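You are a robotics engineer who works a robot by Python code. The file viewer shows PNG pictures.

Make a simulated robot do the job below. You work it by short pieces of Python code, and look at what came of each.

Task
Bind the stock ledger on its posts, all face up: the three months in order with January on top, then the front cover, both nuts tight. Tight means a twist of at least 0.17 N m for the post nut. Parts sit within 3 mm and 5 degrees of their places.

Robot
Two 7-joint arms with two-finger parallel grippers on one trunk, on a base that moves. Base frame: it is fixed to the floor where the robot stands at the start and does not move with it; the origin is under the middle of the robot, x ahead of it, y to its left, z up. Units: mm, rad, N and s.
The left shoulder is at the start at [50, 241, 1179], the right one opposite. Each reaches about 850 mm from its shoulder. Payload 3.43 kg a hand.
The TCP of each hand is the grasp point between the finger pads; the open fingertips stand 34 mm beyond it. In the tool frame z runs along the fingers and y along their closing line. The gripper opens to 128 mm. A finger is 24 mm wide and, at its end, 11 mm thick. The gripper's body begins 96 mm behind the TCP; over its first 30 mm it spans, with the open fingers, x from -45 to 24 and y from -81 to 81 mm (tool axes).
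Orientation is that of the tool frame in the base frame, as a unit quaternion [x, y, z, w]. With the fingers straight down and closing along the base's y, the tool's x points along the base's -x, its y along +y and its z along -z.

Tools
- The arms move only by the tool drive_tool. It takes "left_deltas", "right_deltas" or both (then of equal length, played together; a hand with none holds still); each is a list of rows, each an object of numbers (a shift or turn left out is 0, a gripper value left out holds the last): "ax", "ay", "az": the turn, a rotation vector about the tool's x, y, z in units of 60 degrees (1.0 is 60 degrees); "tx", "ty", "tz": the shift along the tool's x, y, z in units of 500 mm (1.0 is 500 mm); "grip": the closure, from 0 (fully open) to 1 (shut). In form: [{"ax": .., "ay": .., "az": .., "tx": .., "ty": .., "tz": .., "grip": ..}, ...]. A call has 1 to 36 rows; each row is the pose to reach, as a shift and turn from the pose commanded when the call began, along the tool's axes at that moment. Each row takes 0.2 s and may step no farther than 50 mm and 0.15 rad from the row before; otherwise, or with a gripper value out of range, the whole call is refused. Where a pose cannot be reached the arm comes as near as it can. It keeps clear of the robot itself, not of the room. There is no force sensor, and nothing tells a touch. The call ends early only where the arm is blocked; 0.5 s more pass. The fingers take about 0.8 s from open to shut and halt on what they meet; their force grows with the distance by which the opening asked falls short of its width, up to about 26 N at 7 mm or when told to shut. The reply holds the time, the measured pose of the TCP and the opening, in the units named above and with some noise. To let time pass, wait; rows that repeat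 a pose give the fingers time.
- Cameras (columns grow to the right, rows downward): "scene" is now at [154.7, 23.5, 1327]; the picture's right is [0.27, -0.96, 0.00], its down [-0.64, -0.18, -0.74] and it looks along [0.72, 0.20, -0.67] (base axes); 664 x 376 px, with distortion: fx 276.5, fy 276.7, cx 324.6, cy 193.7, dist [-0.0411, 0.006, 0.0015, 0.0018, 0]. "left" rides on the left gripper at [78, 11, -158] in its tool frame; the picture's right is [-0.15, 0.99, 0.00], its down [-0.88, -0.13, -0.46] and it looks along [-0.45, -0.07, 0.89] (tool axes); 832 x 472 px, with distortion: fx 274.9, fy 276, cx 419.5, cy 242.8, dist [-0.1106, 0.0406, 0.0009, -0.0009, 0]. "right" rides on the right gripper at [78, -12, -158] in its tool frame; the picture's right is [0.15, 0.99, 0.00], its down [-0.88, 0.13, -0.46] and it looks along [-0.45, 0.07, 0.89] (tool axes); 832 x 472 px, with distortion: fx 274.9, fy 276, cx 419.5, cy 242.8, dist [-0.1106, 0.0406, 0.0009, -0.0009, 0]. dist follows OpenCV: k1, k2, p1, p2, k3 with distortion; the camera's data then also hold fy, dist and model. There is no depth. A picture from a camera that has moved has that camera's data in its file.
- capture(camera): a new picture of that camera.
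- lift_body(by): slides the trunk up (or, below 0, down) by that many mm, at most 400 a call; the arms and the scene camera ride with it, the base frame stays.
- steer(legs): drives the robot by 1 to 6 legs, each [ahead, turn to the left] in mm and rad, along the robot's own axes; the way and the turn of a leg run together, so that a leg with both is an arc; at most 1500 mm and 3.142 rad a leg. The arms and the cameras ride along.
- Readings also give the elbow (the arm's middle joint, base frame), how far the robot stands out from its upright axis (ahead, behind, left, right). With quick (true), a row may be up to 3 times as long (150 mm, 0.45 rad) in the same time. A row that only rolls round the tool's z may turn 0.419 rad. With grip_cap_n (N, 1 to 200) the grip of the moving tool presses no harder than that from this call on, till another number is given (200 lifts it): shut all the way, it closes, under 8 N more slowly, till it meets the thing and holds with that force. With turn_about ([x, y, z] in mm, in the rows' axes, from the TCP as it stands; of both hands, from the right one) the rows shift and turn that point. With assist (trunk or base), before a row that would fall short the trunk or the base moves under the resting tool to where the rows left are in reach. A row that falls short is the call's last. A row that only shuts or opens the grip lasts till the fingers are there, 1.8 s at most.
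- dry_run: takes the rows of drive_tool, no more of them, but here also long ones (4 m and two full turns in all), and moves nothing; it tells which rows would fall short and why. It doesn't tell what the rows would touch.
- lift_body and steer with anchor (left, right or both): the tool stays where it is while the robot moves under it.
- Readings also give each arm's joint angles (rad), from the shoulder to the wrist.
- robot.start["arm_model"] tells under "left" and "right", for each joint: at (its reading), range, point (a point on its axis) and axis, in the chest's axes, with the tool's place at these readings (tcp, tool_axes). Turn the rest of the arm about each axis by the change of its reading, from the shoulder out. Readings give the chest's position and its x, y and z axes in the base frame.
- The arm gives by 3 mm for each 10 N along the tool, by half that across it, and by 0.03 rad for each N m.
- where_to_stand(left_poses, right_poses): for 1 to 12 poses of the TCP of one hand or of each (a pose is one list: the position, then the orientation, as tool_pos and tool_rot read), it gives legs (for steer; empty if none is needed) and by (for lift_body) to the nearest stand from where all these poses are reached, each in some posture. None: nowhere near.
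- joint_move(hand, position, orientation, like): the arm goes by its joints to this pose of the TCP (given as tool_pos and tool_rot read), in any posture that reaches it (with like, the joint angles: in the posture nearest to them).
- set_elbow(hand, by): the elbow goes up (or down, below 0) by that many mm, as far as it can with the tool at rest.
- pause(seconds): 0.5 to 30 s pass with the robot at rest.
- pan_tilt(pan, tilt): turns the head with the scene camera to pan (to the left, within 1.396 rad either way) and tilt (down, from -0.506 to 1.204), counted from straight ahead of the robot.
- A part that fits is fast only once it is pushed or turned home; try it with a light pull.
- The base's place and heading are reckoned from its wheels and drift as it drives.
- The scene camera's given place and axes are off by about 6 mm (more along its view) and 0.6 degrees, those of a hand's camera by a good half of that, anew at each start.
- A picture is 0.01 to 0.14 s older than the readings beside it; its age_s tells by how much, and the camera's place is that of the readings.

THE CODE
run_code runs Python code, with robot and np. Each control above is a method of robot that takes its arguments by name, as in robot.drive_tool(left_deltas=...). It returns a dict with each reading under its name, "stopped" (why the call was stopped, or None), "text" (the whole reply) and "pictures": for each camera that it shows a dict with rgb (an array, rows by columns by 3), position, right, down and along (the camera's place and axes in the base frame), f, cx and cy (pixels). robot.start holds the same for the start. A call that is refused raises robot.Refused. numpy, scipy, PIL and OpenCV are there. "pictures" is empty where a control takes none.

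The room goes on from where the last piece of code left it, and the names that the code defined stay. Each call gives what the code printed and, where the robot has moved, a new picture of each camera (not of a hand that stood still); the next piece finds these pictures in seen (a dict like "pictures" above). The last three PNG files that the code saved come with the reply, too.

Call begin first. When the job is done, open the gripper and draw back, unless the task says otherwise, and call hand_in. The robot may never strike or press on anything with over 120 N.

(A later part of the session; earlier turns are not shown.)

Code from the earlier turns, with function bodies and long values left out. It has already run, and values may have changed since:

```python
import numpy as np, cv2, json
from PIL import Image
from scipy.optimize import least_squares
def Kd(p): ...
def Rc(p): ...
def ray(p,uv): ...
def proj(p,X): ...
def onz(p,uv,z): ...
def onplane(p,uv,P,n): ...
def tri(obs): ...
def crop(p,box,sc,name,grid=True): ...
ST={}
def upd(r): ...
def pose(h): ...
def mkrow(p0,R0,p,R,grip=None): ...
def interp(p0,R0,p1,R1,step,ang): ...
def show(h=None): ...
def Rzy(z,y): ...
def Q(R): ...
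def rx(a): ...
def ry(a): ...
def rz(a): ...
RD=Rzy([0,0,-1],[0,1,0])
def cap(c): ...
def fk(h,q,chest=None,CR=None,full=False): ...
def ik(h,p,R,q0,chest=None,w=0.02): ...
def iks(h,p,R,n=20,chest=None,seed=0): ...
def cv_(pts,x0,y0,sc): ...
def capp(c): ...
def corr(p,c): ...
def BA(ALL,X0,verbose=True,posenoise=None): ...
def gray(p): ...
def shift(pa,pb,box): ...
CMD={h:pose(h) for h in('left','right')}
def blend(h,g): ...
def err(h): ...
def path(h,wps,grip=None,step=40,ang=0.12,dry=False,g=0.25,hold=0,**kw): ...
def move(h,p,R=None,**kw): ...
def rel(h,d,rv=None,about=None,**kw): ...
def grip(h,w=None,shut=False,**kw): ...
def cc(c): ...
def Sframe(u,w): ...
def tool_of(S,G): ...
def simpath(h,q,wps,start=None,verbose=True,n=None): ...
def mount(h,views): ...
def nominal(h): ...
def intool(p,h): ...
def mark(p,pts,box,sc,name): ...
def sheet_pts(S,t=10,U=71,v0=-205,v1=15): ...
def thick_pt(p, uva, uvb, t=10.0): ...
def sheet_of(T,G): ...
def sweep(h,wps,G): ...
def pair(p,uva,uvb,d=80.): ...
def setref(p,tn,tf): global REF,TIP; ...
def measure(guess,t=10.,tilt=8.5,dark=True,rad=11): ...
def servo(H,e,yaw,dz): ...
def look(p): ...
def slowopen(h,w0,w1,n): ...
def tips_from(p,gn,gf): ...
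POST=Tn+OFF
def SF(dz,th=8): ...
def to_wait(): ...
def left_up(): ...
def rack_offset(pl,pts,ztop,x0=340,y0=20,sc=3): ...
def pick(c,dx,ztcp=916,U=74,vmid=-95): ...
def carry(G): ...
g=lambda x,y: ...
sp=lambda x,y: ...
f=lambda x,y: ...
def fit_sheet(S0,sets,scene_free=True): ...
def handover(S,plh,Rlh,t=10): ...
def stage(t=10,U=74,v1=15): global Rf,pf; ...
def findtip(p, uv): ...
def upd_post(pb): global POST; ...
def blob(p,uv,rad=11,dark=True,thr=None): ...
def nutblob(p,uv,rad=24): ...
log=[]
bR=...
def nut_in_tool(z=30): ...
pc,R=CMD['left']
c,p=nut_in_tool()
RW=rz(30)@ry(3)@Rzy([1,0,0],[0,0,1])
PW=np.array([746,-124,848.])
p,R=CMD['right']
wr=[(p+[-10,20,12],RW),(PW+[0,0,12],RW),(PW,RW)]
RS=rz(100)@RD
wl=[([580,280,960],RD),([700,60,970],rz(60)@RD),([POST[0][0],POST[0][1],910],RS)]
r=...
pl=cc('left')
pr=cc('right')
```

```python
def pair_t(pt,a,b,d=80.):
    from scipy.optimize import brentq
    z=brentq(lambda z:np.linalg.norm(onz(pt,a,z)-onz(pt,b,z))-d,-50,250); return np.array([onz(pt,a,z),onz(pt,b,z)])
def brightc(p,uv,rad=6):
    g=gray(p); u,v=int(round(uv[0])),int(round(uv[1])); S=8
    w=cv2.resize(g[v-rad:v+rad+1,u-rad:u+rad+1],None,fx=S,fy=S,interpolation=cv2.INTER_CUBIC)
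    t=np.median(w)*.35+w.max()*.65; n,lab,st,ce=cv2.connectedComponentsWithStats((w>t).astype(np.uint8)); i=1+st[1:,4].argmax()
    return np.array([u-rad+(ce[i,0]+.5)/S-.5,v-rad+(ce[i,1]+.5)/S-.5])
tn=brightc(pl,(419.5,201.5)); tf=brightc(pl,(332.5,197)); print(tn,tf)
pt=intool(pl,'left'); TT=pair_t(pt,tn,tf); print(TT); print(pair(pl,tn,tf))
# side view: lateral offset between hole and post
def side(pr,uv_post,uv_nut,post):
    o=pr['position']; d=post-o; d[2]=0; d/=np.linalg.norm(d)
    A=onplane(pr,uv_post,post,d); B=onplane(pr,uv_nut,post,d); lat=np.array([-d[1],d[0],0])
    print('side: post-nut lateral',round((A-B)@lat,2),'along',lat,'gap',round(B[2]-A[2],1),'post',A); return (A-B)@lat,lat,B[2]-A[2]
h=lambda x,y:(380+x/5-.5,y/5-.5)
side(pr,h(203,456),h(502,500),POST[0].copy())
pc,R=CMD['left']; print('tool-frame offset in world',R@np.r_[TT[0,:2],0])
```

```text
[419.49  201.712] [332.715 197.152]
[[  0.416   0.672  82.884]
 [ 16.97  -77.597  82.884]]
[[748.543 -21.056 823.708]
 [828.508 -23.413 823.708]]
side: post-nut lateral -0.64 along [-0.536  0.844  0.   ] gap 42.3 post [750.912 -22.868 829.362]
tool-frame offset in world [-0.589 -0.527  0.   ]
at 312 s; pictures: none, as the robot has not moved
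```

```python
def feats(pl,pts):
    return {k:onz(pl,uv,z) for k,(uv,z) in pts.items()}
zt=823.7; k5=lambda x,y:(280+x/5-.5,120+y/5-.5)
def corner(p,uv,win=4):
    c=np.array([[uv]],np.float32); cv2.cornerSubPix(gray(p),c,(win,win),(-1,-1),(3,40,1e-3)); return c[0,0].astype(float)
FE=feats(pl,dict(tn=(tn,zt),tf=(tf,zt),cF=(corner(pl,k5(92,443)),zt-9.3),cN=(corner(pl,k5(892,493)),zt-9.3),lF=(corner(pl,k5(235,34),3),zt-9.3),lN=(corner(pl,k5(526,50),3),zt-9.3)))
print(FE)
rel('left',[-0.4,-0.9,-37],[0,0,np.radians(-6)],step=8); robot.pause(seconds=0.5)
pl=cc('left'); pr=cc('right'); show('left')
mark(pl,list(FE.values()),(260,120,520,290),5,'a.png'); crop(pr,(385,60,465,140),10,'b.png')
```

```text
{'tn': array([748.543, -21.053, 823.7  ]), 'tf': array([828.511, -23.41 , 823.7  ]), 'cF': array([867.419,  -8.196, 814.4  ]), 'cN': array([710.06,  -1.73, 814.4 ]), 'lF': array([830.641, -84.231, 814.4  ]), 'lN': array([780.56 , -82.326, 814.4  ])}
left [752.  -22.6 870.6] z [-0.006  0.005 -1.   ] y [-0.997 -0.072  0.005] w 23.5 q [1.424, 0.058, -1.684, 1.197, 1.482, -1.412, 2.801] el [617.8, 241.4, 1157.7]
clock 313.1 stopped None chest [257.7, -0.3, 1206.6] base [260.5, -3.6, -0.002]
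at 314 s; pictures: scene, left, a.png, b.png
```

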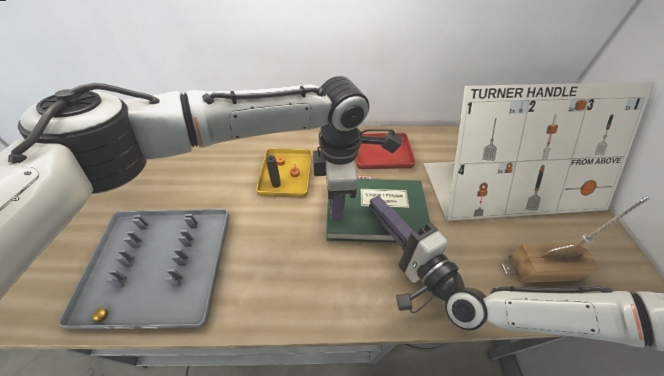

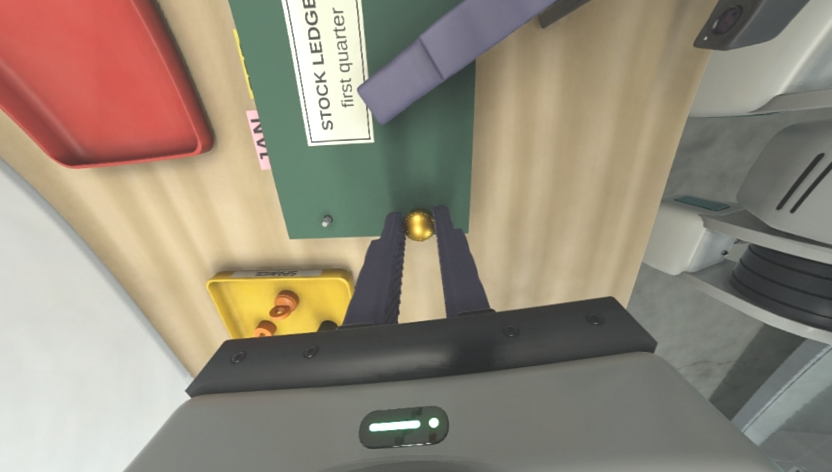

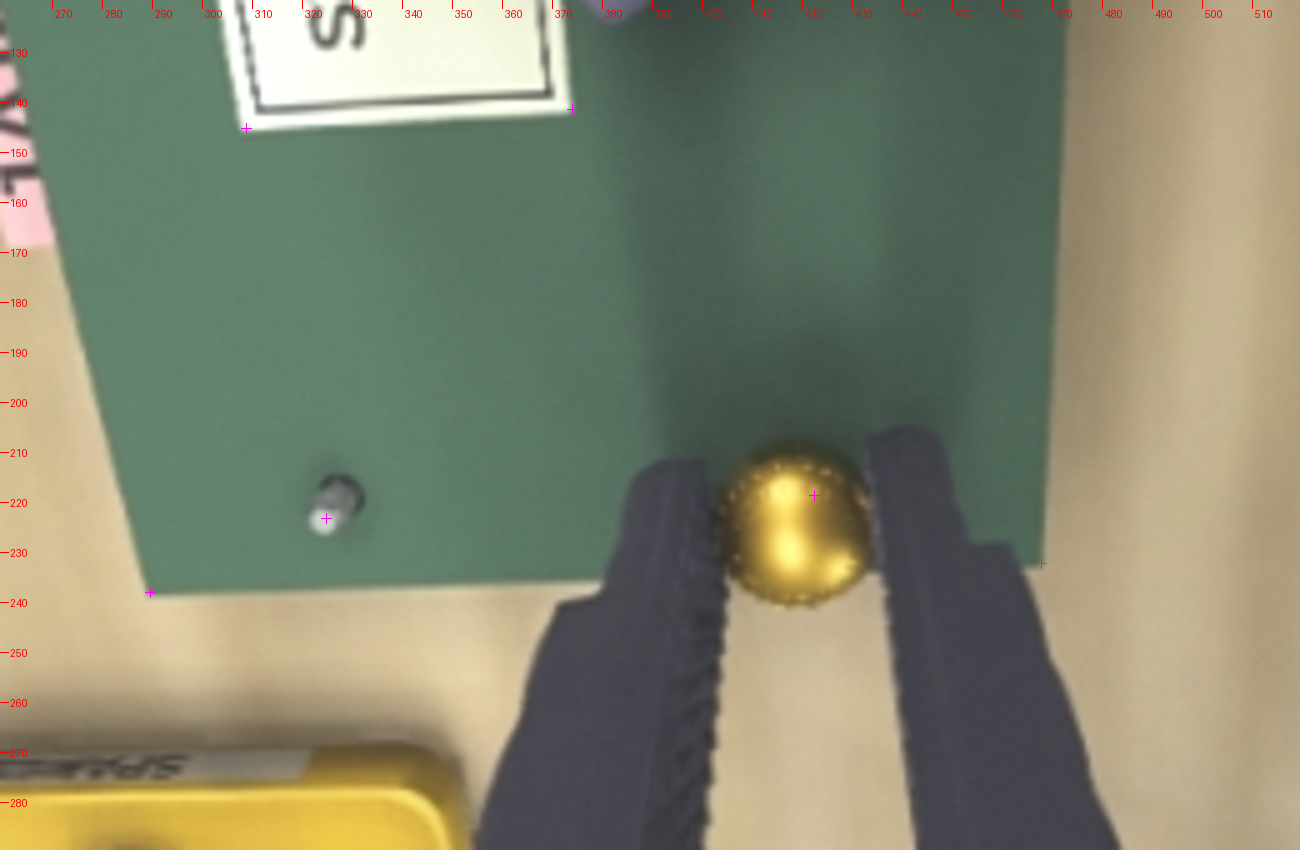

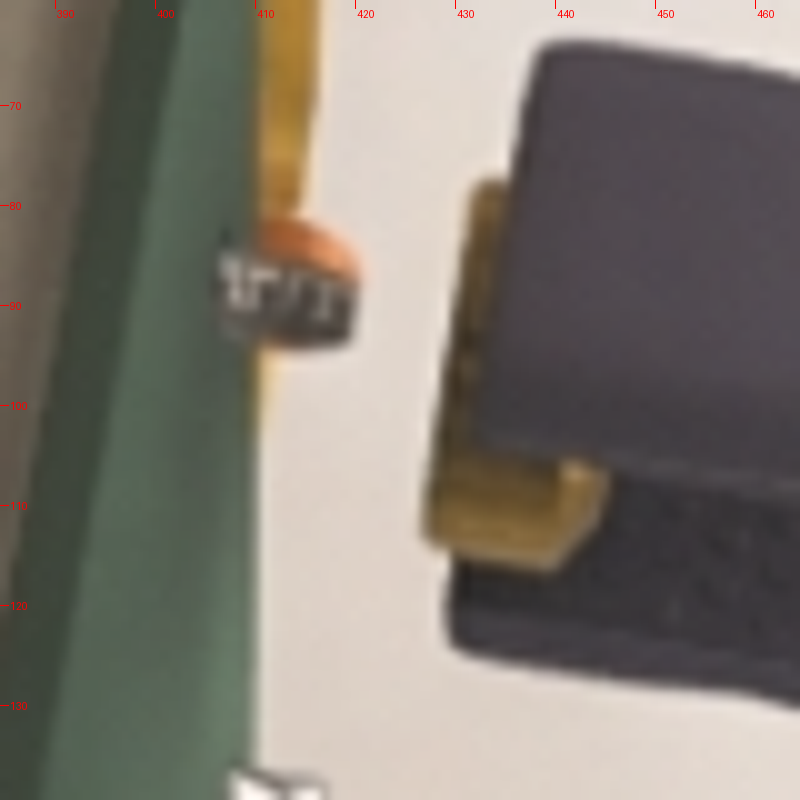

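```python
def locate(pl,FE,target,keys=None,verbose=True):
    keys=keys or [k for k in FE if k!=target]; obs={}
    for k in keys:
        uv=proj(pl,FE[k])[0]
        obs[k]=brightc(pl,uv) if k[0]=='t' else corner(pl,uv,3)
    c=FE[target]
    def tf_(x,P): return c+x[:3]+(P-c)@rz(x[3]).T
    fn=lambda x:(proj(pl,tf_(x,np.array([FE[k] for k in keys])))-np.array([obs[k] for k in keys])).ravel()
    r=least_squares(fn,np.zeros(4),loss='soft_l1',f_scale=0.3); W=c+r.x[:3]
    pt=intool(pl,'left'); cam=Rc(pl).T@(W-pl['position']); T=pt['position']+Rc(pt)@cam
    if verbose: print('res',fn(r.x).round(1),'post in tool',T,'yaw',round(r.x[3],2))
    return T
T=locate(pl,FE,'tn',['tf','cF','lF','lN'])
pc,R=CMD['left']; print('world',R@np.r_[T[:2]-[0.3,0],0])
h2=lambda x,y:np.array((385+x/10-.5,60+y/10-.5))
def side2(pr,uvp,ua,ub,post):
    o=pr['position']; va=ray(pr,ua)[1]; vb=ray(pr,ub)[1]; m=va+vb; uv=proj(pr,o+m*100)[0]; return side(pr,uvp,uv,post)
side2(pr,h2(355,308),h2(473,180),h2(423,540),POST[0].copy())
```

```text
res [ 0.2 -0.1 -0.1  0.   0.   0.  -0.   0. ] post in tool [-2.187  2.36  46.556] yaw 0.11
world [-2.53   2.314  0.003]
side: post-nut lateral 2.64 along [-0.536  0.844  0.   ] gap 6.9 post [750.797 -22.688 829.258]
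at 314 s; pictures: none, as the robot has not moved
```

```python
rel('left',[-2.4,1.5,-4]); robot.pause(seconds=0.5)
pl=cc('left'); pr=cc('right'); T=locate(pl,FE,'tn',['tf','cF','lF','lN']); print(err('left'))
crop(pr,(385,60,465,140),10,'b.png')
```

```text
res [ 0.1 -0.1 -0.1 -0.  -0.1  0.2  0.1 -0. ] post in tool [-0.208 -1.152 43.209] yaw 0.11
(array([ 1.13 ,  0.522, -0.525]), array([0.005, 0.005, 0.001]))
at 315 s; pictures: scene, left, b.png
```

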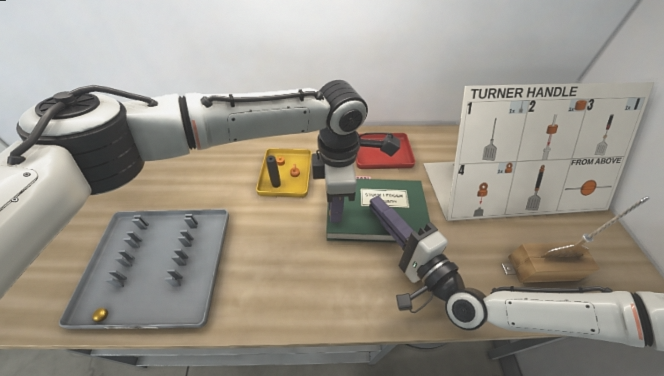

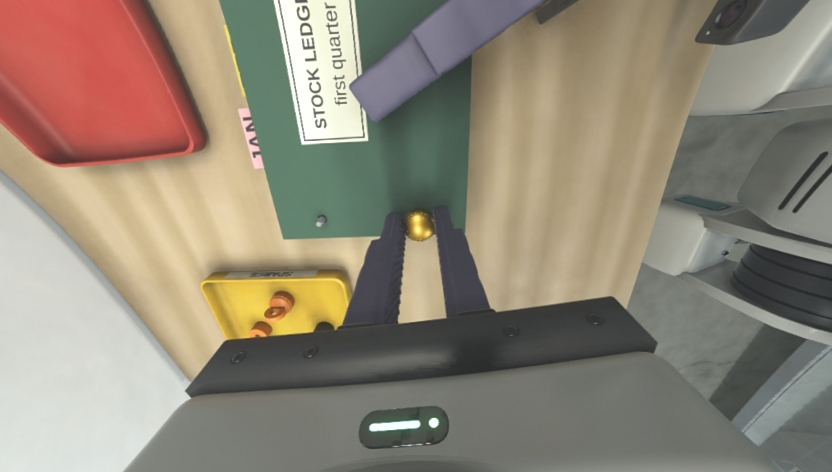

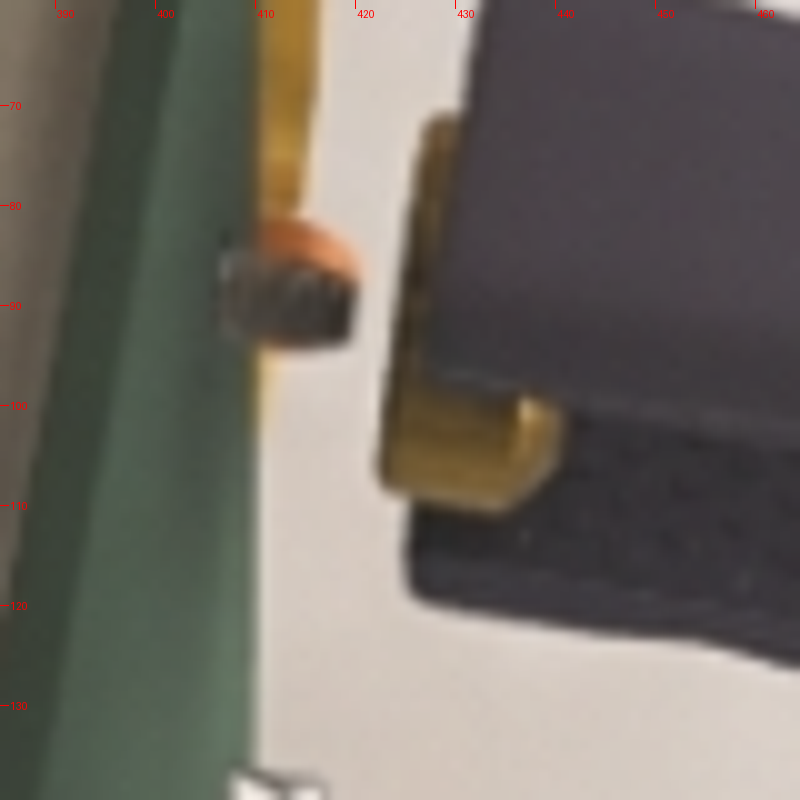

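```python
side2(pr,h2(355,308),h2(423,117),h2(377,487),POST[0].copy())
rel('left',[1.0,0,-1.5]); robot.pause(seconds=0.5)
def strip(ps,name,box=(395,62,445,118),sc=6):
    ims=[np.array(crop(p,box,sc,'tmp_.jpg')) for p in ps]; n=4
    while len(ims)%n: ims.append(ims[0]*0)
    Image.fromarray(np.vstack([np.hstack(ims[i:i+n]) for i in range(0,len(ims),n)])).save(name)
PS=[]; 
pl=cc('left'); PS.append(cc('right')); T=locate(pl,FE,'tn',['tf','cF','lF','lN']); z0=T[2]
for i in range(7):
    rel('left',[0,0,-1.5]); robot.pause(seconds=0.5); pl=cc('left'); PS.append(cc('right')); T=locate(pl,FE,'tn',['tf','cF','lF','lN'])
    lag=T[2]-(z0-1.5*(i+1)); print(CMD['left'][0][2].round(1),'lag',round(lag,1))
    if lag>1.8: break
strip(PS,'a.png')
```

```text
side: post-nut lateral -0.56 along [-0.536  0.844  0.   ] gap 3.0 post [750.797 -22.688 829.258]
res [ 0.1  0.  -0.2 -0.1 -0.   0.2  0.  -0.1] post in tool [-0.301 -0.01  40.813] yaw 0.03
res [ 0.1  0.1 -0.2 -0.   0.2  0.1 -0.1 -0.1] post in tool [-0.203  0.028 39.479] yaw 0.13
865.3 lag 0.2
res [ 0.2  0.1 -0.1 -0.2 -0.1  0.1  0.  -0.1] post in tool [-0.562 -0.093 37.317] yaw -0.01
863.8 lag -0.5
res [ 0.2  0.1 -0.1 -0.3 -0.1  0.2  0.  -0.1] post in tool [-0.542 -0.1   37.395] yaw 0.01
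862.3 lag 1.1
res [ 0.2  0.2 -0.3 -0.2  0.1  0.2 -0.1 -0.2] post in tool [-0.774  0.078 34.484] yaw 0.15
860.8 lag -0.3
res [ 0.2  0.2 -0.2 -0.1  0.   0.  -0.1 -0.1] post in tool [-0.884 -0.273 33.946] yaw -0.03
859.3 lag 0.6
res [ 0.3  0.1 -0.2 -0.1  0.1  0.  -0.1 -0.1] post in tool [-0.925 -0.386 33.903] yaw -0.09
857.8 lag 2.1
at 321 s; pictures: scene, left, a.png
```

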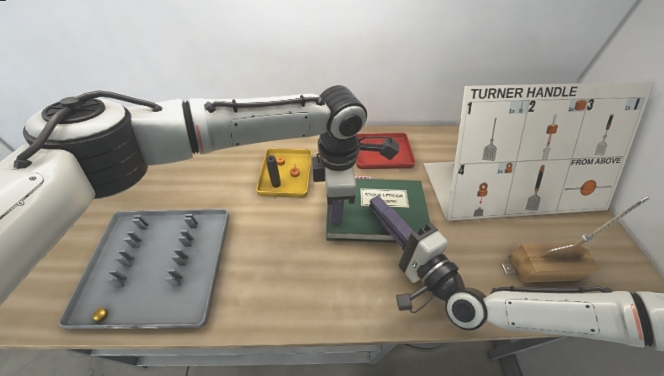

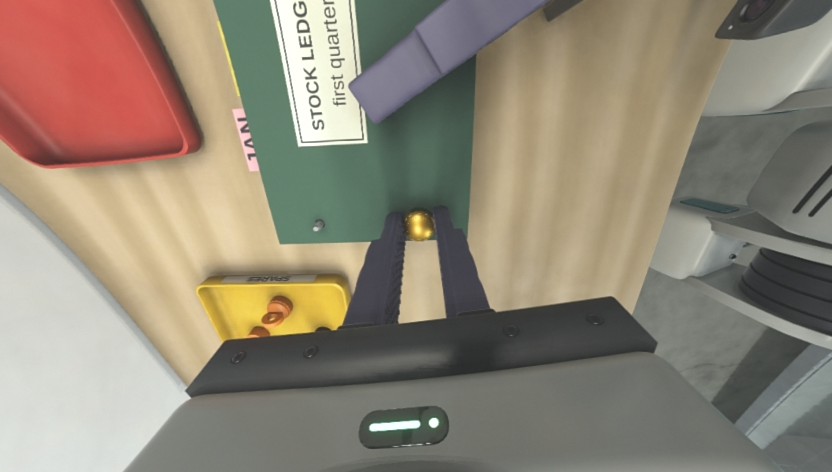

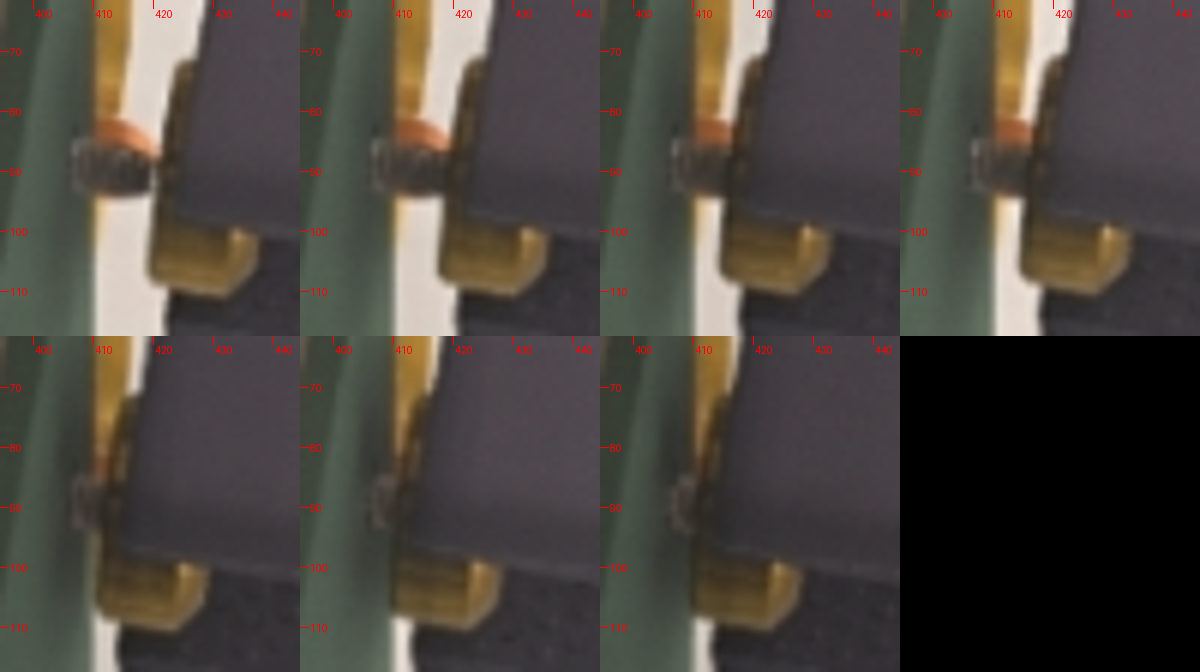

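```python
RREF=cc('right'); LBOX=(335,8,405,60)
def turn(deg,dz=0,ang=0.2):
    p,R=CMD['left']; move('left',p+[0,0,dz],rz(-deg)@R,g=0,ang=ang if ang<=0.14 or dz==0 else 0.14); robot.pause(seconds=0.5)
def status():
    pr=cc('right'); pl=cc('left'); e=err('left')
    print('j7',ST['left_joint angles'][6],'w',ST['left_grip_width'],'z cmd',CMD['left'][0][2].round(1),'err',e[0].round(1),e[1].round(3),'ledger px',shift(RREF,pr,LBOX).round(2))
    return pr,pl
PS=[RREF]
for i in range(7):
    turn(40,-0.15); pr,pl=status(); PS.append(pr)
    if np.abs(shift(RREF,pr,LBOX)).max()>4: break
strip(PS,'a.png')
```

```text
j7 2.115 w 23.2 z cmd 857.7 err [ 0.8 -1.3  1.7] [ 0.003 -0.     0.002] ledger px [-0.01 -0.06]
j7 1.417 w 23.1 z cmd 857.5 err [ 0.5 -1.1  1.7] [-0.002 -0.006 -0.001] ledger px [-0.05 -0.33]
j7 0.717 w 23.1 z cmd 857.4 err [0.3 0.  1.5] [-0.001 -0.003 -0.003] ledger px [ 0.04 -0.  ]
j7 0.019 w 23.1 z cmd 857.2 err [0.4 0.1 1.6] [0.    0.001 0.005] ledger px [-0.18 -0.13]
j7 -0.689 w 23.1 z cmd 857.1 err [0.5 0.2 1.5] [-0.002  0.001 -0.006] ledger px [ 0.01 -0.36]
j7 -1.391 w 23.1 z cmd 856.9 err [0.6 0.1 1.6] [-0.002  0.001 -0.002] ledger px [-0.11 -0.28]
j7 -2.082 w 23.1 z cmd 856.8 err [ 0.7 -0.3  0.7] [ 0.002 -0.005 -0.002] ledger px [-0.13 -0.32]
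at 334 s; pictures: scene, left, a.png
```

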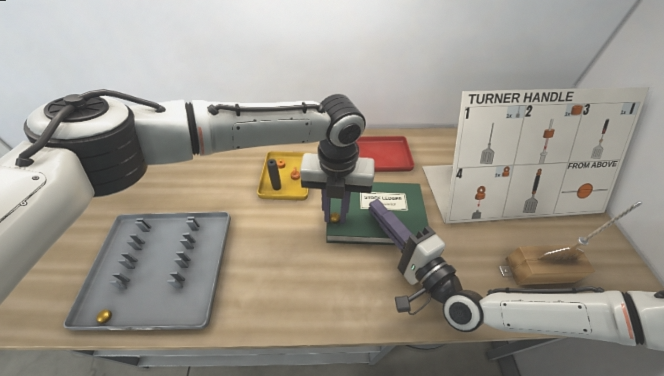

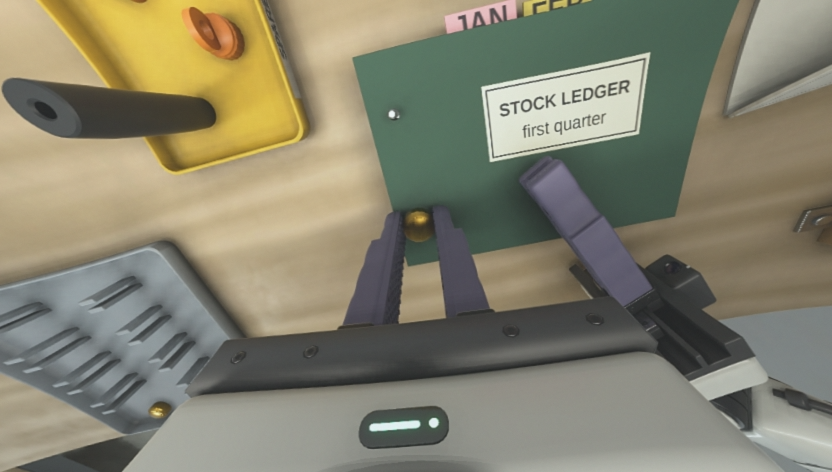

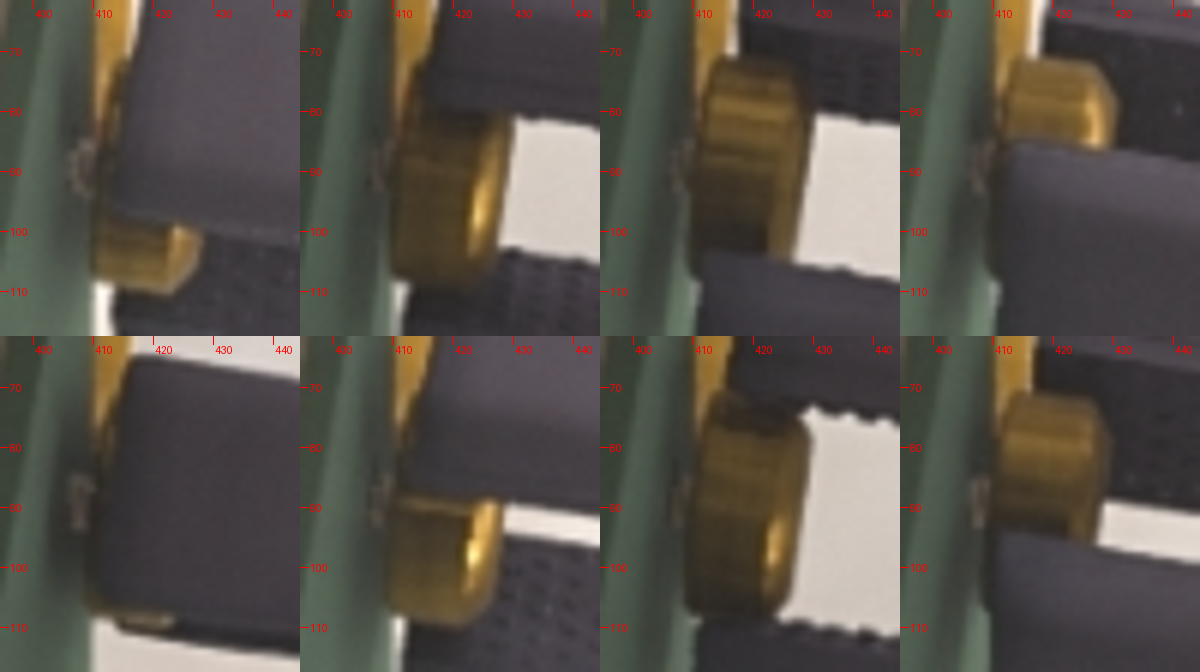

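```python
turn(40,-0.1); pr,pl=status(); PS=[pr]; TOT=320
def rewind(deg,up=1.5):
    grip('left',38); rel('left',[0,0,up])
    for d in (deg/2,deg/2):
        p,R=CMD['left']; move('left',p,rz(d)@R,g=0,ang=0.25)
    robot.pause(seconds=0.5)
rewind(320); pr,pl=status(); PS.append(pr)
T=locate(pl,FE,'tn',['tf','cF','lF','lN']); c,p=nut_in_tool()
strip(PS,'a.png'); crop(p,(360,170,480,270),8,'b.png')
```

```text
j7 -2.782 w 23.1 z cmd 856.7 err [ 0.7 -0.4  0.7] [ 0.001  0.001 -0.002] ledger px [-0.12 -1.02]
left grip width 38.3 None
j7 2.794 w 38.3 z cmd 858.2 err [ 0.4  0.6 -1. ] [ 0.001  0.004 -0.001] ledger px [ 0.05 -0.73]
res [ 0.4  0.  -0.2 -0.1 -0.1  0.1  0.  -0. ] post in tool [ 0.032 -0.582 32.289] yaw -0.09
nut in tool [-5.515 -0.609 30.   ] px dia 43.6
at 343 s; pictures: scene, left, a.png, b.png
```

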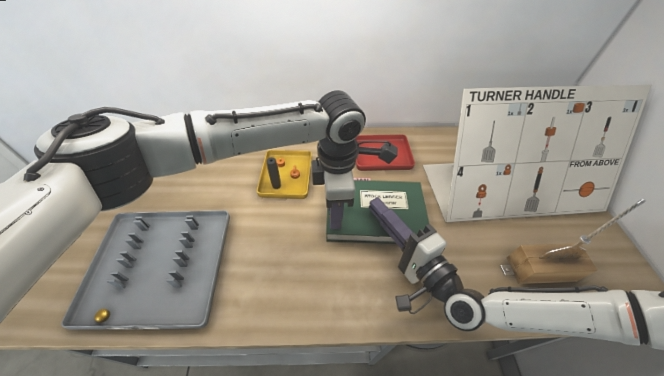

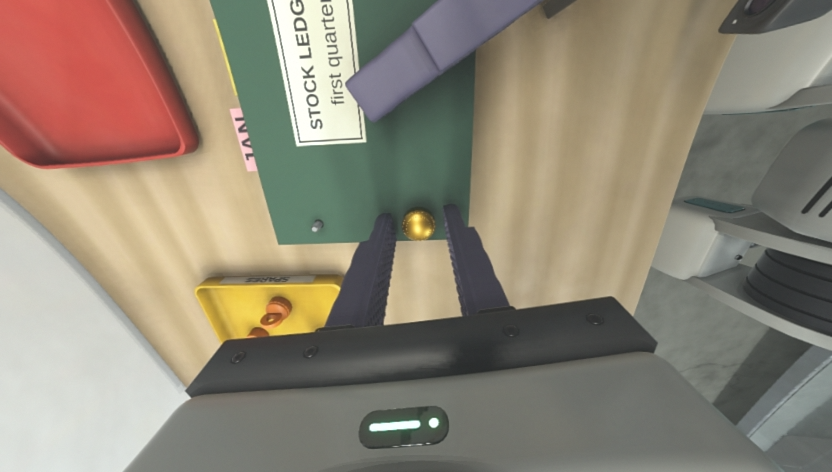

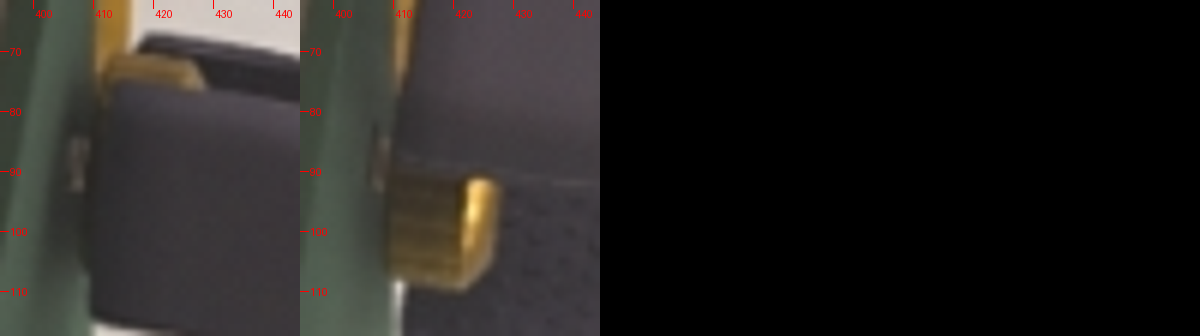

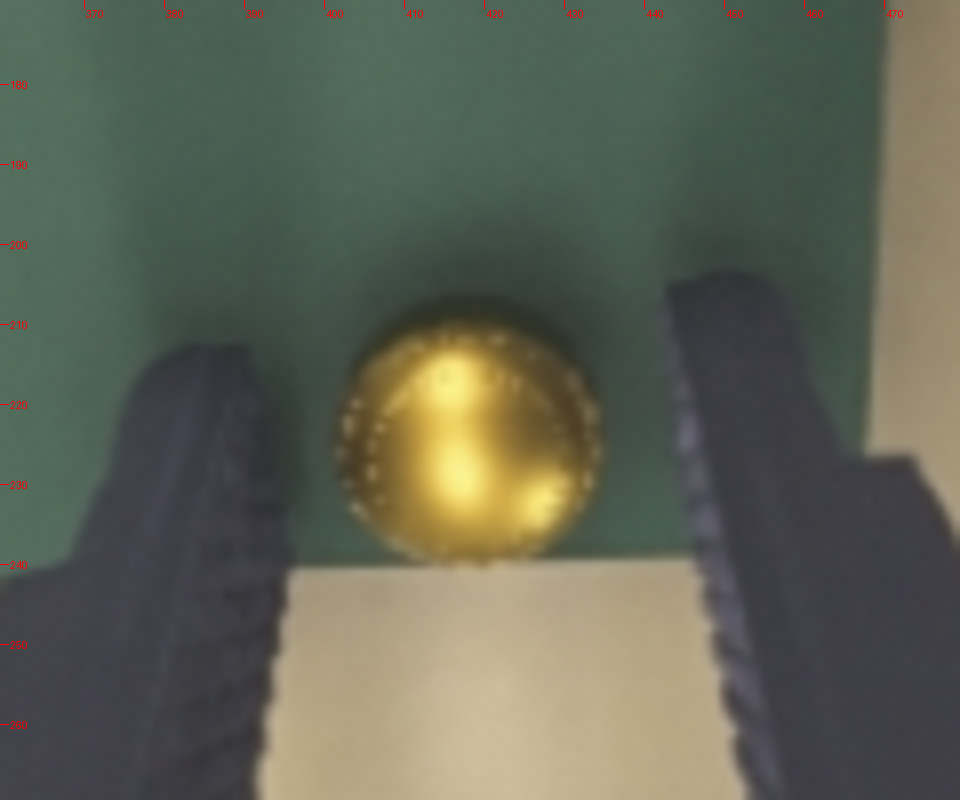

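```python
FBOX=(400,130,425,150)
def status():
    pr=cc('right'); pl=cc('left'); e=err('left'); s1=shift(RREF,pr,LBOX)
    print('tot',TOT,'j7',ST['left_joint angles'][6],'w',ST['left_grip_width'],'z cmd',CMD['left'][0][2].round(1),'err',e[0].round(1),e[1].round(3),'ledger px',s1.round(2))
    return pr,pl,s1
def stroke(n=8,deg=40,dz=-0.1,lim=3.5):
    global TOT,RREF
    RREF=cc('right'); PS=[]; PLs=[]
    for i in range(n):
        turn(deg,dz); TOT+=deg; pr,pl,s1=status(); PS.append(pr); PLs.append(pl)
        if np.abs(s1).max()>lim: print('ledger moved'); break
    strip(PS,'a.png'); strip(PLs,'b.png',box=(394,200,444,250)); return PS,PLs
pc,R=CMD['left']; move('left',pc+R@[0,T[1],-0.8],R,g=0); robot.pause(seconds=0.5)
grip('left',shut=True); robot.pause(seconds=0.5)
PS,PLs=stroke()
```

```text
left grip width 23.1 None
tot 360 j7 2.094 w 23.2 z cmd 858.9 err [ 0.5 -0.5 -1.1] [0.001 0.001 0.002] ledger px [ 0.02 -0.09]
tot 400 j7 1.405 w 23.2 z cmd 858.8 err [ 1.4  1.  -0.6] [-0.002 -0.004  0.001] ledger px [0.12 0.1 ]
tot 440 j7 0.707 w 23.2 z cmd 858.7 err [ 1.4  1.1 -0.6] [-0.     0.001  0.001] ledger px [ 0.17 -0.31]
tot 480 j7 0.007 w 23.2 z cmd 858.6 err [ 1.5  1.2 -0.6] [ 0.     0.001 -0.002] ledger px [ 0.08 -0.33]
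tot 520 j7 -0.684 w 23.1 z cmd 858.5 err [ 1.7  1.1 -0.6] [0.005 0.001 0.002] ledger px [ 0.28 -0.44]
tot 560 j7 -1.382 w 23.1 z cmd 858.4 err [ 1.8  1.1 -0.7] [ 0.002 -0.002  0.002] ledger px [ 0.06 -0.04]
tot 600 j7 -2.084 w 23.1 z cmd 858.3 err [0.8 0.8 0.6] [ 0.001  0.001 -0.002] ledger px [ 0.14 -0.26]
tot 640 j7 -2.784 w 23.1 z cmd 858.2 err [0.6 0.6 0.6] [ 0.001  0.001 -0.002] ledger px [ 0.15 -0.36]
at 361 s; pictures: scene, left, a.png, b.png
```

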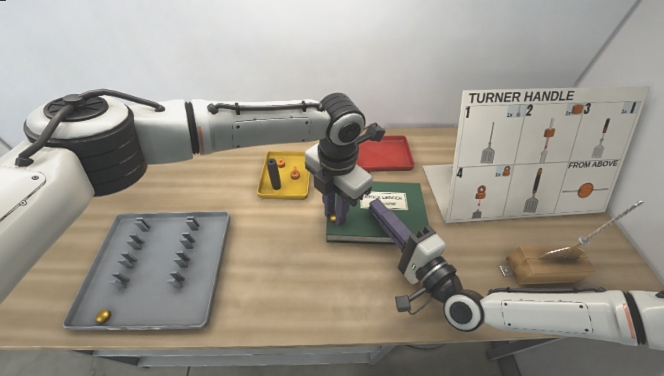

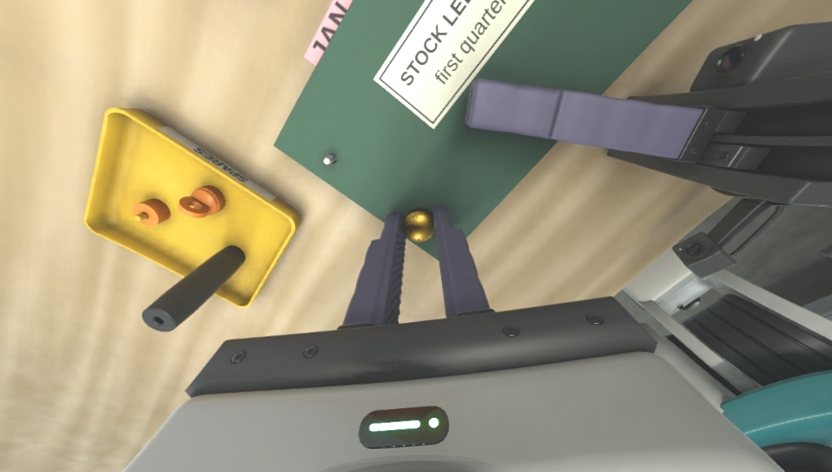

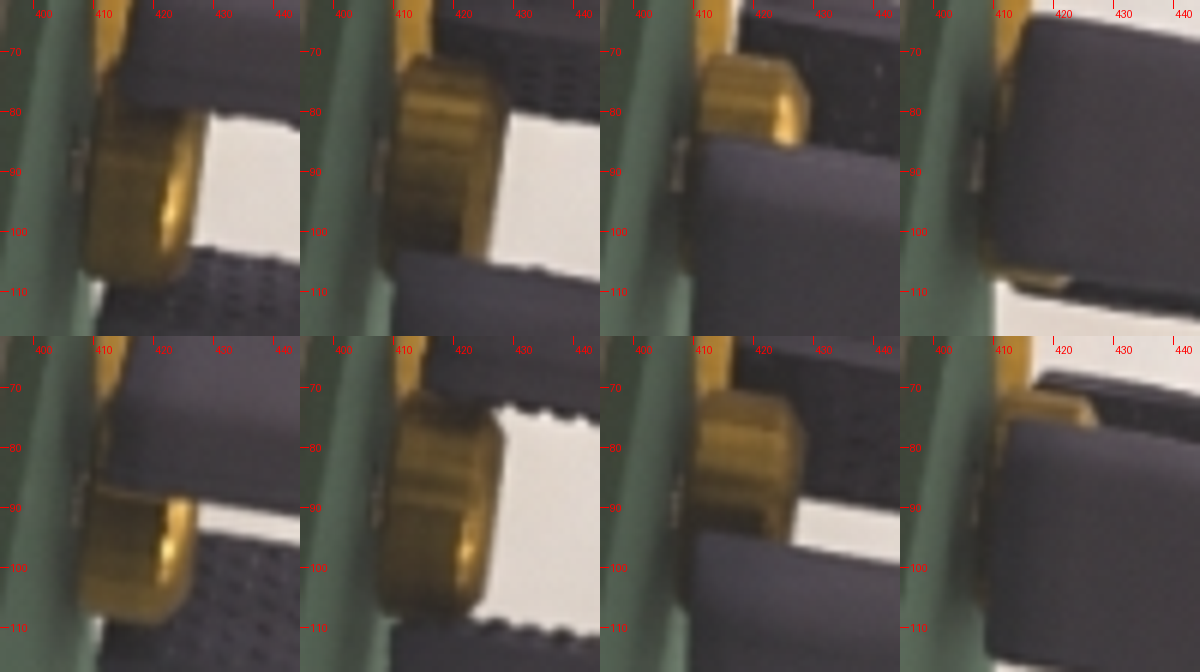

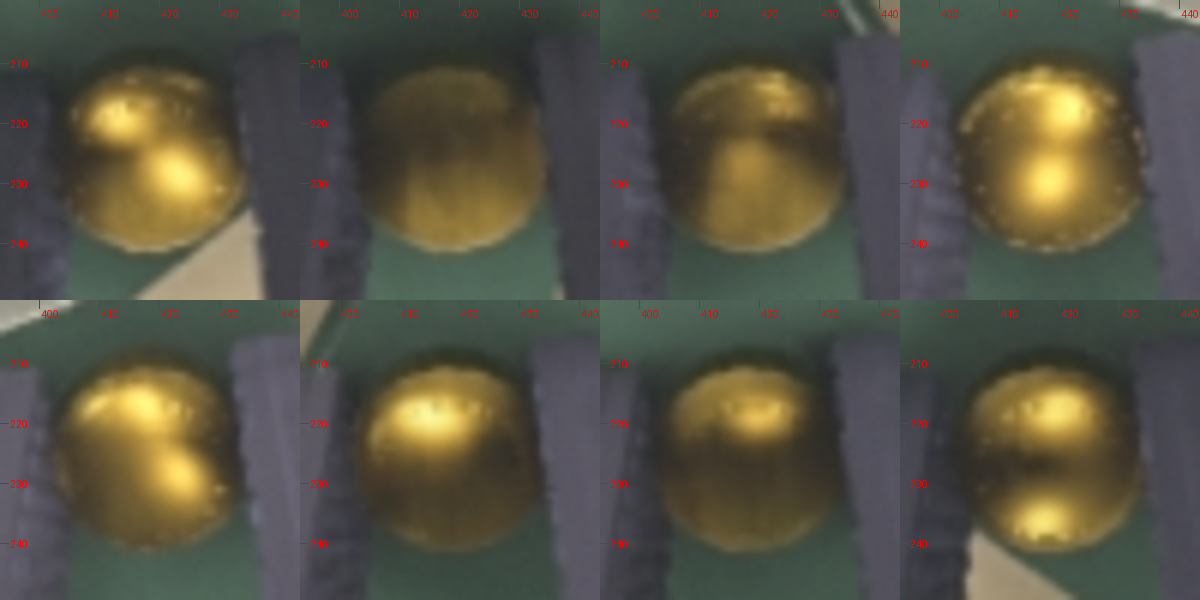

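```python
NH=[]
def nut_top(pr,rows=(99,104),u0=415,u1=432):
    w=pr['rgb'][rows[0]:rows[1],u0:u1].astype(float).mean(0); d=(w[:,0]-w[:,2])/(w.sum(1)+30); d=d-d[-1]
    t=d[:5].mean()/2; i=np.where(d>t)[0].max(); return u0+i+(d[i]-t)/(d[i]-d[i+1])
def regrip(deg=320,tz=33.1,target='tn',keys=('tf','cF','lF','lN')):
    rewind(deg,up=0.3); pr=cc('right'); pl=cc('left'); T=locate(pl,FE,target,list(keys)); NH.append(pr)
    pc,R=CMD['left']; move('left',pc+R@[0.5*(T[0]+0.4),T[1],np.clip(T[2]-tz,-1,1)],R,g=0); robot.pause(seconds=0.5)
    grip('left',shut=True); robot.pause(seconds=0.5); return pr
pr=regrip(tz=32.6); print('nut top px',nut_top(pr)); crop(pr,(385,60,465,140),10,'c.png')
PS,PLs=stroke()
```

```text
left grip width 38.0 None
res [ 0.2  0.1 -0.1 -0.1 -0.1  0.1  0.  -0. ] post in tool [-0.01  -0.571 32.021] yaw -0.12
left grip width 23.6 None
nut top px 426.3621787676084
tot 680 j7 2.096 w 23.6 z cmd 859.0 err [-0.2  0.5 -1.2] [ 0.004 -0.002  0.005] ledger px [-0.22  0.5 ]
tot 720 j7 1.391 w 23.3 z cmd 858.9 err [-0.   0.6 -1.2] [ 0.001  0.005 -0.005] ledger px [-0.17  0.57]
tot 760 j7 0.696 w 23.2 z cmd 858.8 err [ 0.2  0.8 -1.2] [ 0.003  0.004 -0.001] ledger px [-0.12  0.44]
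tot 800 j7 -0.003 w 23.2 z cmd 858.7 err [ 1.4 -0.4 -1. ] [ 0.004  0.003 -0.004] ledger px [-0.05  1.09]
tot 840 j7 -0.688 w 23.5 z cmd 858.6 err [ 1.3 -0.6 -1. ] [0.008 0.001 0.004] ledger px [0.15 0.79]
tot 880 j7 -1.388 w 23.5 z cmd 858.5 err [ 1.2 -0.5 -1.1] [ 0.003 -0.002 -0.002] ledger px [0.1  0.69]
tot 920 j7 -2.094 w 23.4 z cmd 858.4 err [ 1.2 -0.3 -1.1] [ 0.001  0.003 -0.002] ledger px [-0.11  1.01]
tot 960 j7 -2.789 w 23.4 z cmd 858.3 err [ 1.3 -0.4 -1.1] [ 0.004 -0.001 -0.002] ledger px [-0.18  0.66]
at 386 s; pictures: scene, c.png, a.png, b.png
```

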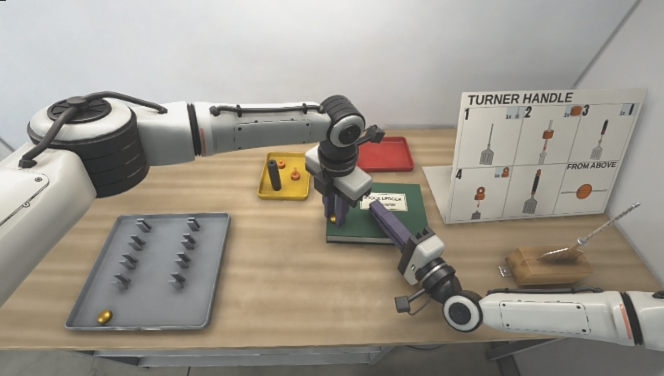

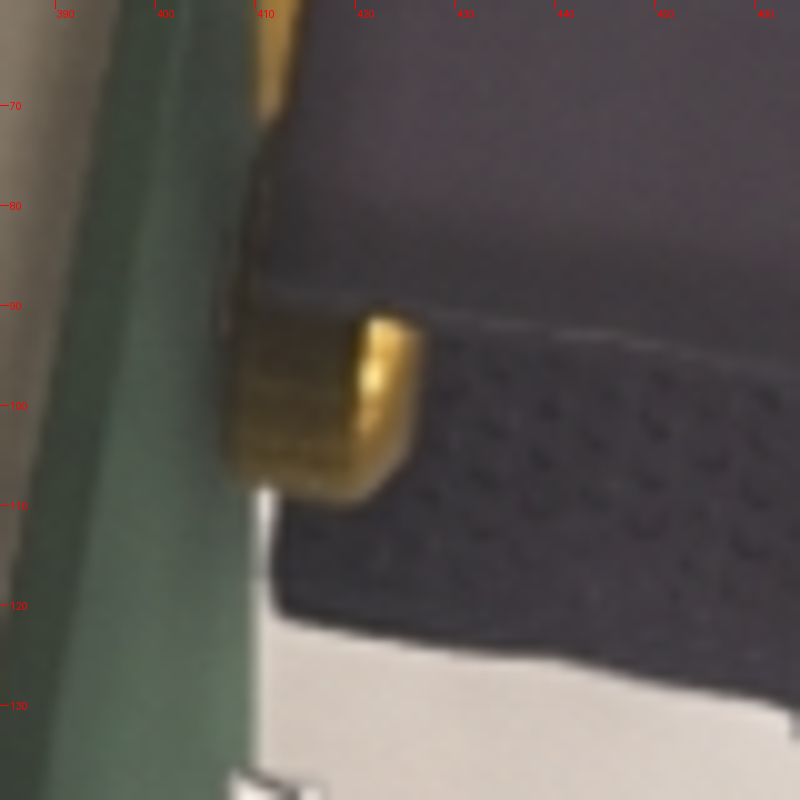

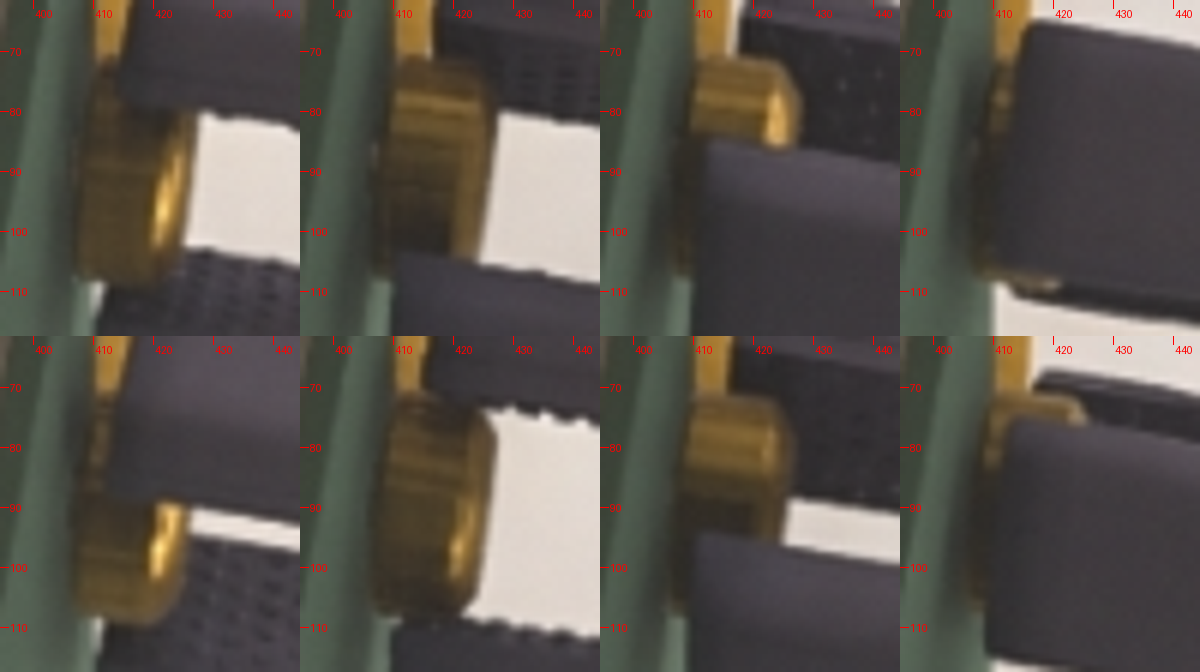

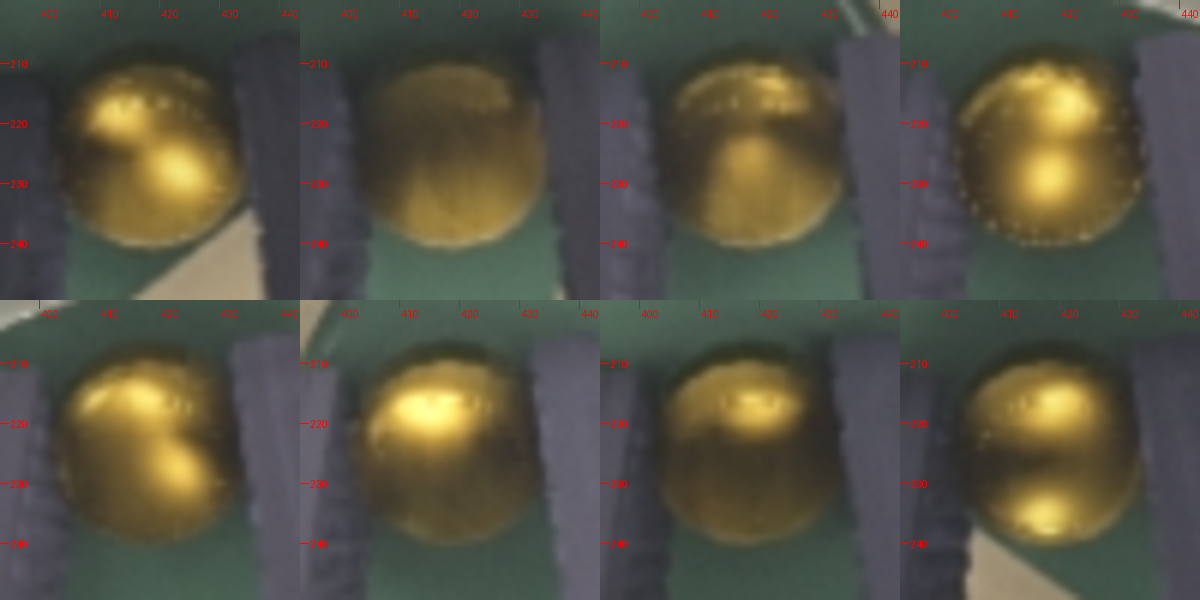

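```python
pr=regrip(tz=31.8); print('nut top px',nut_top(pr)); crop(pr,(385,60,465,140),10,'c.png')
PS,PLs=stroke(n=16,deg=20,dz=-0.04); strip(PS[1::2] or PS,'a.png'); strip(PLs[1::2] or PLs,'b.png',box=(394,200,444,250))
```

```text
left grip width 38.4 None
res [ 0.3  0.1 -0.3 -0.1  0.   0.2 -0.  -0.1] post in tool [-0.961 -1.17  32.582] yaw -0.28
left grip width 23.2 None
nut top px 424.9424368429839
tot 980 j7 2.409 w 23.2 z cmd 857.7 err [ 0.1  0.8 -1.6] [ 0.002  0.002 -0.001] ledger px [0.02 0.24]
tot 1000 j7 2.063 w 23.3 z cmd 857.7 err [ 0.3  0.9 -1.6] [ 0.002  0.004 -0.005] ledger px [0.07 0.59]
tot 1020 j7 1.717 w 23.3 z cmd 857.7 err [ 0.3  0.9 -1.7] [ 0.002  0.005 -0.004] ledger px [0.24 0.3 ]
tot 1040 j7 1.382 w 23.3 z cmd 857.6 err [ 0.3  0.9 -1.7] [0.005 0.003 0.003] ledger px [0.39 0.  ]
tot 1060 j7 1.028 w 23.3 z cmd 857.6 err [ 0.3  1.1 -1.7] [ 0.004  0.005 -0.004] ledger px [0.42 0.12]
tot 1080 j7 0.681 w 23.3 z cmd 857.5 err [ 1.3 -0.5 -1.6] [ 0.003  0.004 -0.003] ledger px [ 0.71 -0.1 ]
tot 1100 j7 0.33 w 23.3 z cmd 857.5 err [ 1.4 -0.6 -1.7] [ 0.005  0.003 -0.004] ledger px [0.5  0.06]
tot 1120 j7 -0.01 w 23.2 z cmd 857.5 err [ 1.3 -0.5 -1.7] [ 0.002 -0.    -0.002] ledger px [ 0.48 -0.19]
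tot 1140 j7 -0.358 w 23.2 z cmd 857.4 err [ 1.3 -0.5 -1.7] [ 0.004  0.001 -0.001] ledger px [ 0.57 -0.59]
tot 1160 j7 -0.703 w 23.2 z cmd 857.4 err [ 1.3 -0.5 -1.7] [ 0.003 -0.003  0.   ] ledger px [ 0.77 -0.69]
tot 1180 j7 -1.051 w 23.2 z cmd 857.3 err [ 1.  -0.4 -1.7] [ 0.001  0.    -0.001] ledger px [ 0.63 -0.91]
tot 1200 j7 -1.398 w 23.2 z cmd 857.3 err [-1.  -0.3 -1.5] [ 0.     0.002 -0.002] ledger px [ 0.47 -0.99]
tot 1220 j7 -1.751 w 23.2 z cmd 857.3 err [ 1.1 -0.2 -0.8] [ 0.001 -0.001 -0.003] ledger px [0.52 0.06]
tot 1240 j7 -2.098 w 23.2 z cmd 857.2 err [ 0.8  1.1 -0.9] [-0.001  0.003  0.002] ledger px [ 0.68 -1.3 ]
tot 1260 j7 -2.447 w 23.2 z cmd 857.2 err [ 0.6  1.1 -0.9] [ 0.001  0.001 -0.001] ledger px [ 0.67 -1.39]
tot 1280 j7 -2.798 w 23.1 z cmd 857.1 err [ 1.   1.2 -0.9] [ 0.001  0.001 -0.004] ledger px [ 0.76 -1.33]
at 421 s; pictures: scene, c.png, a.png, b.png
```

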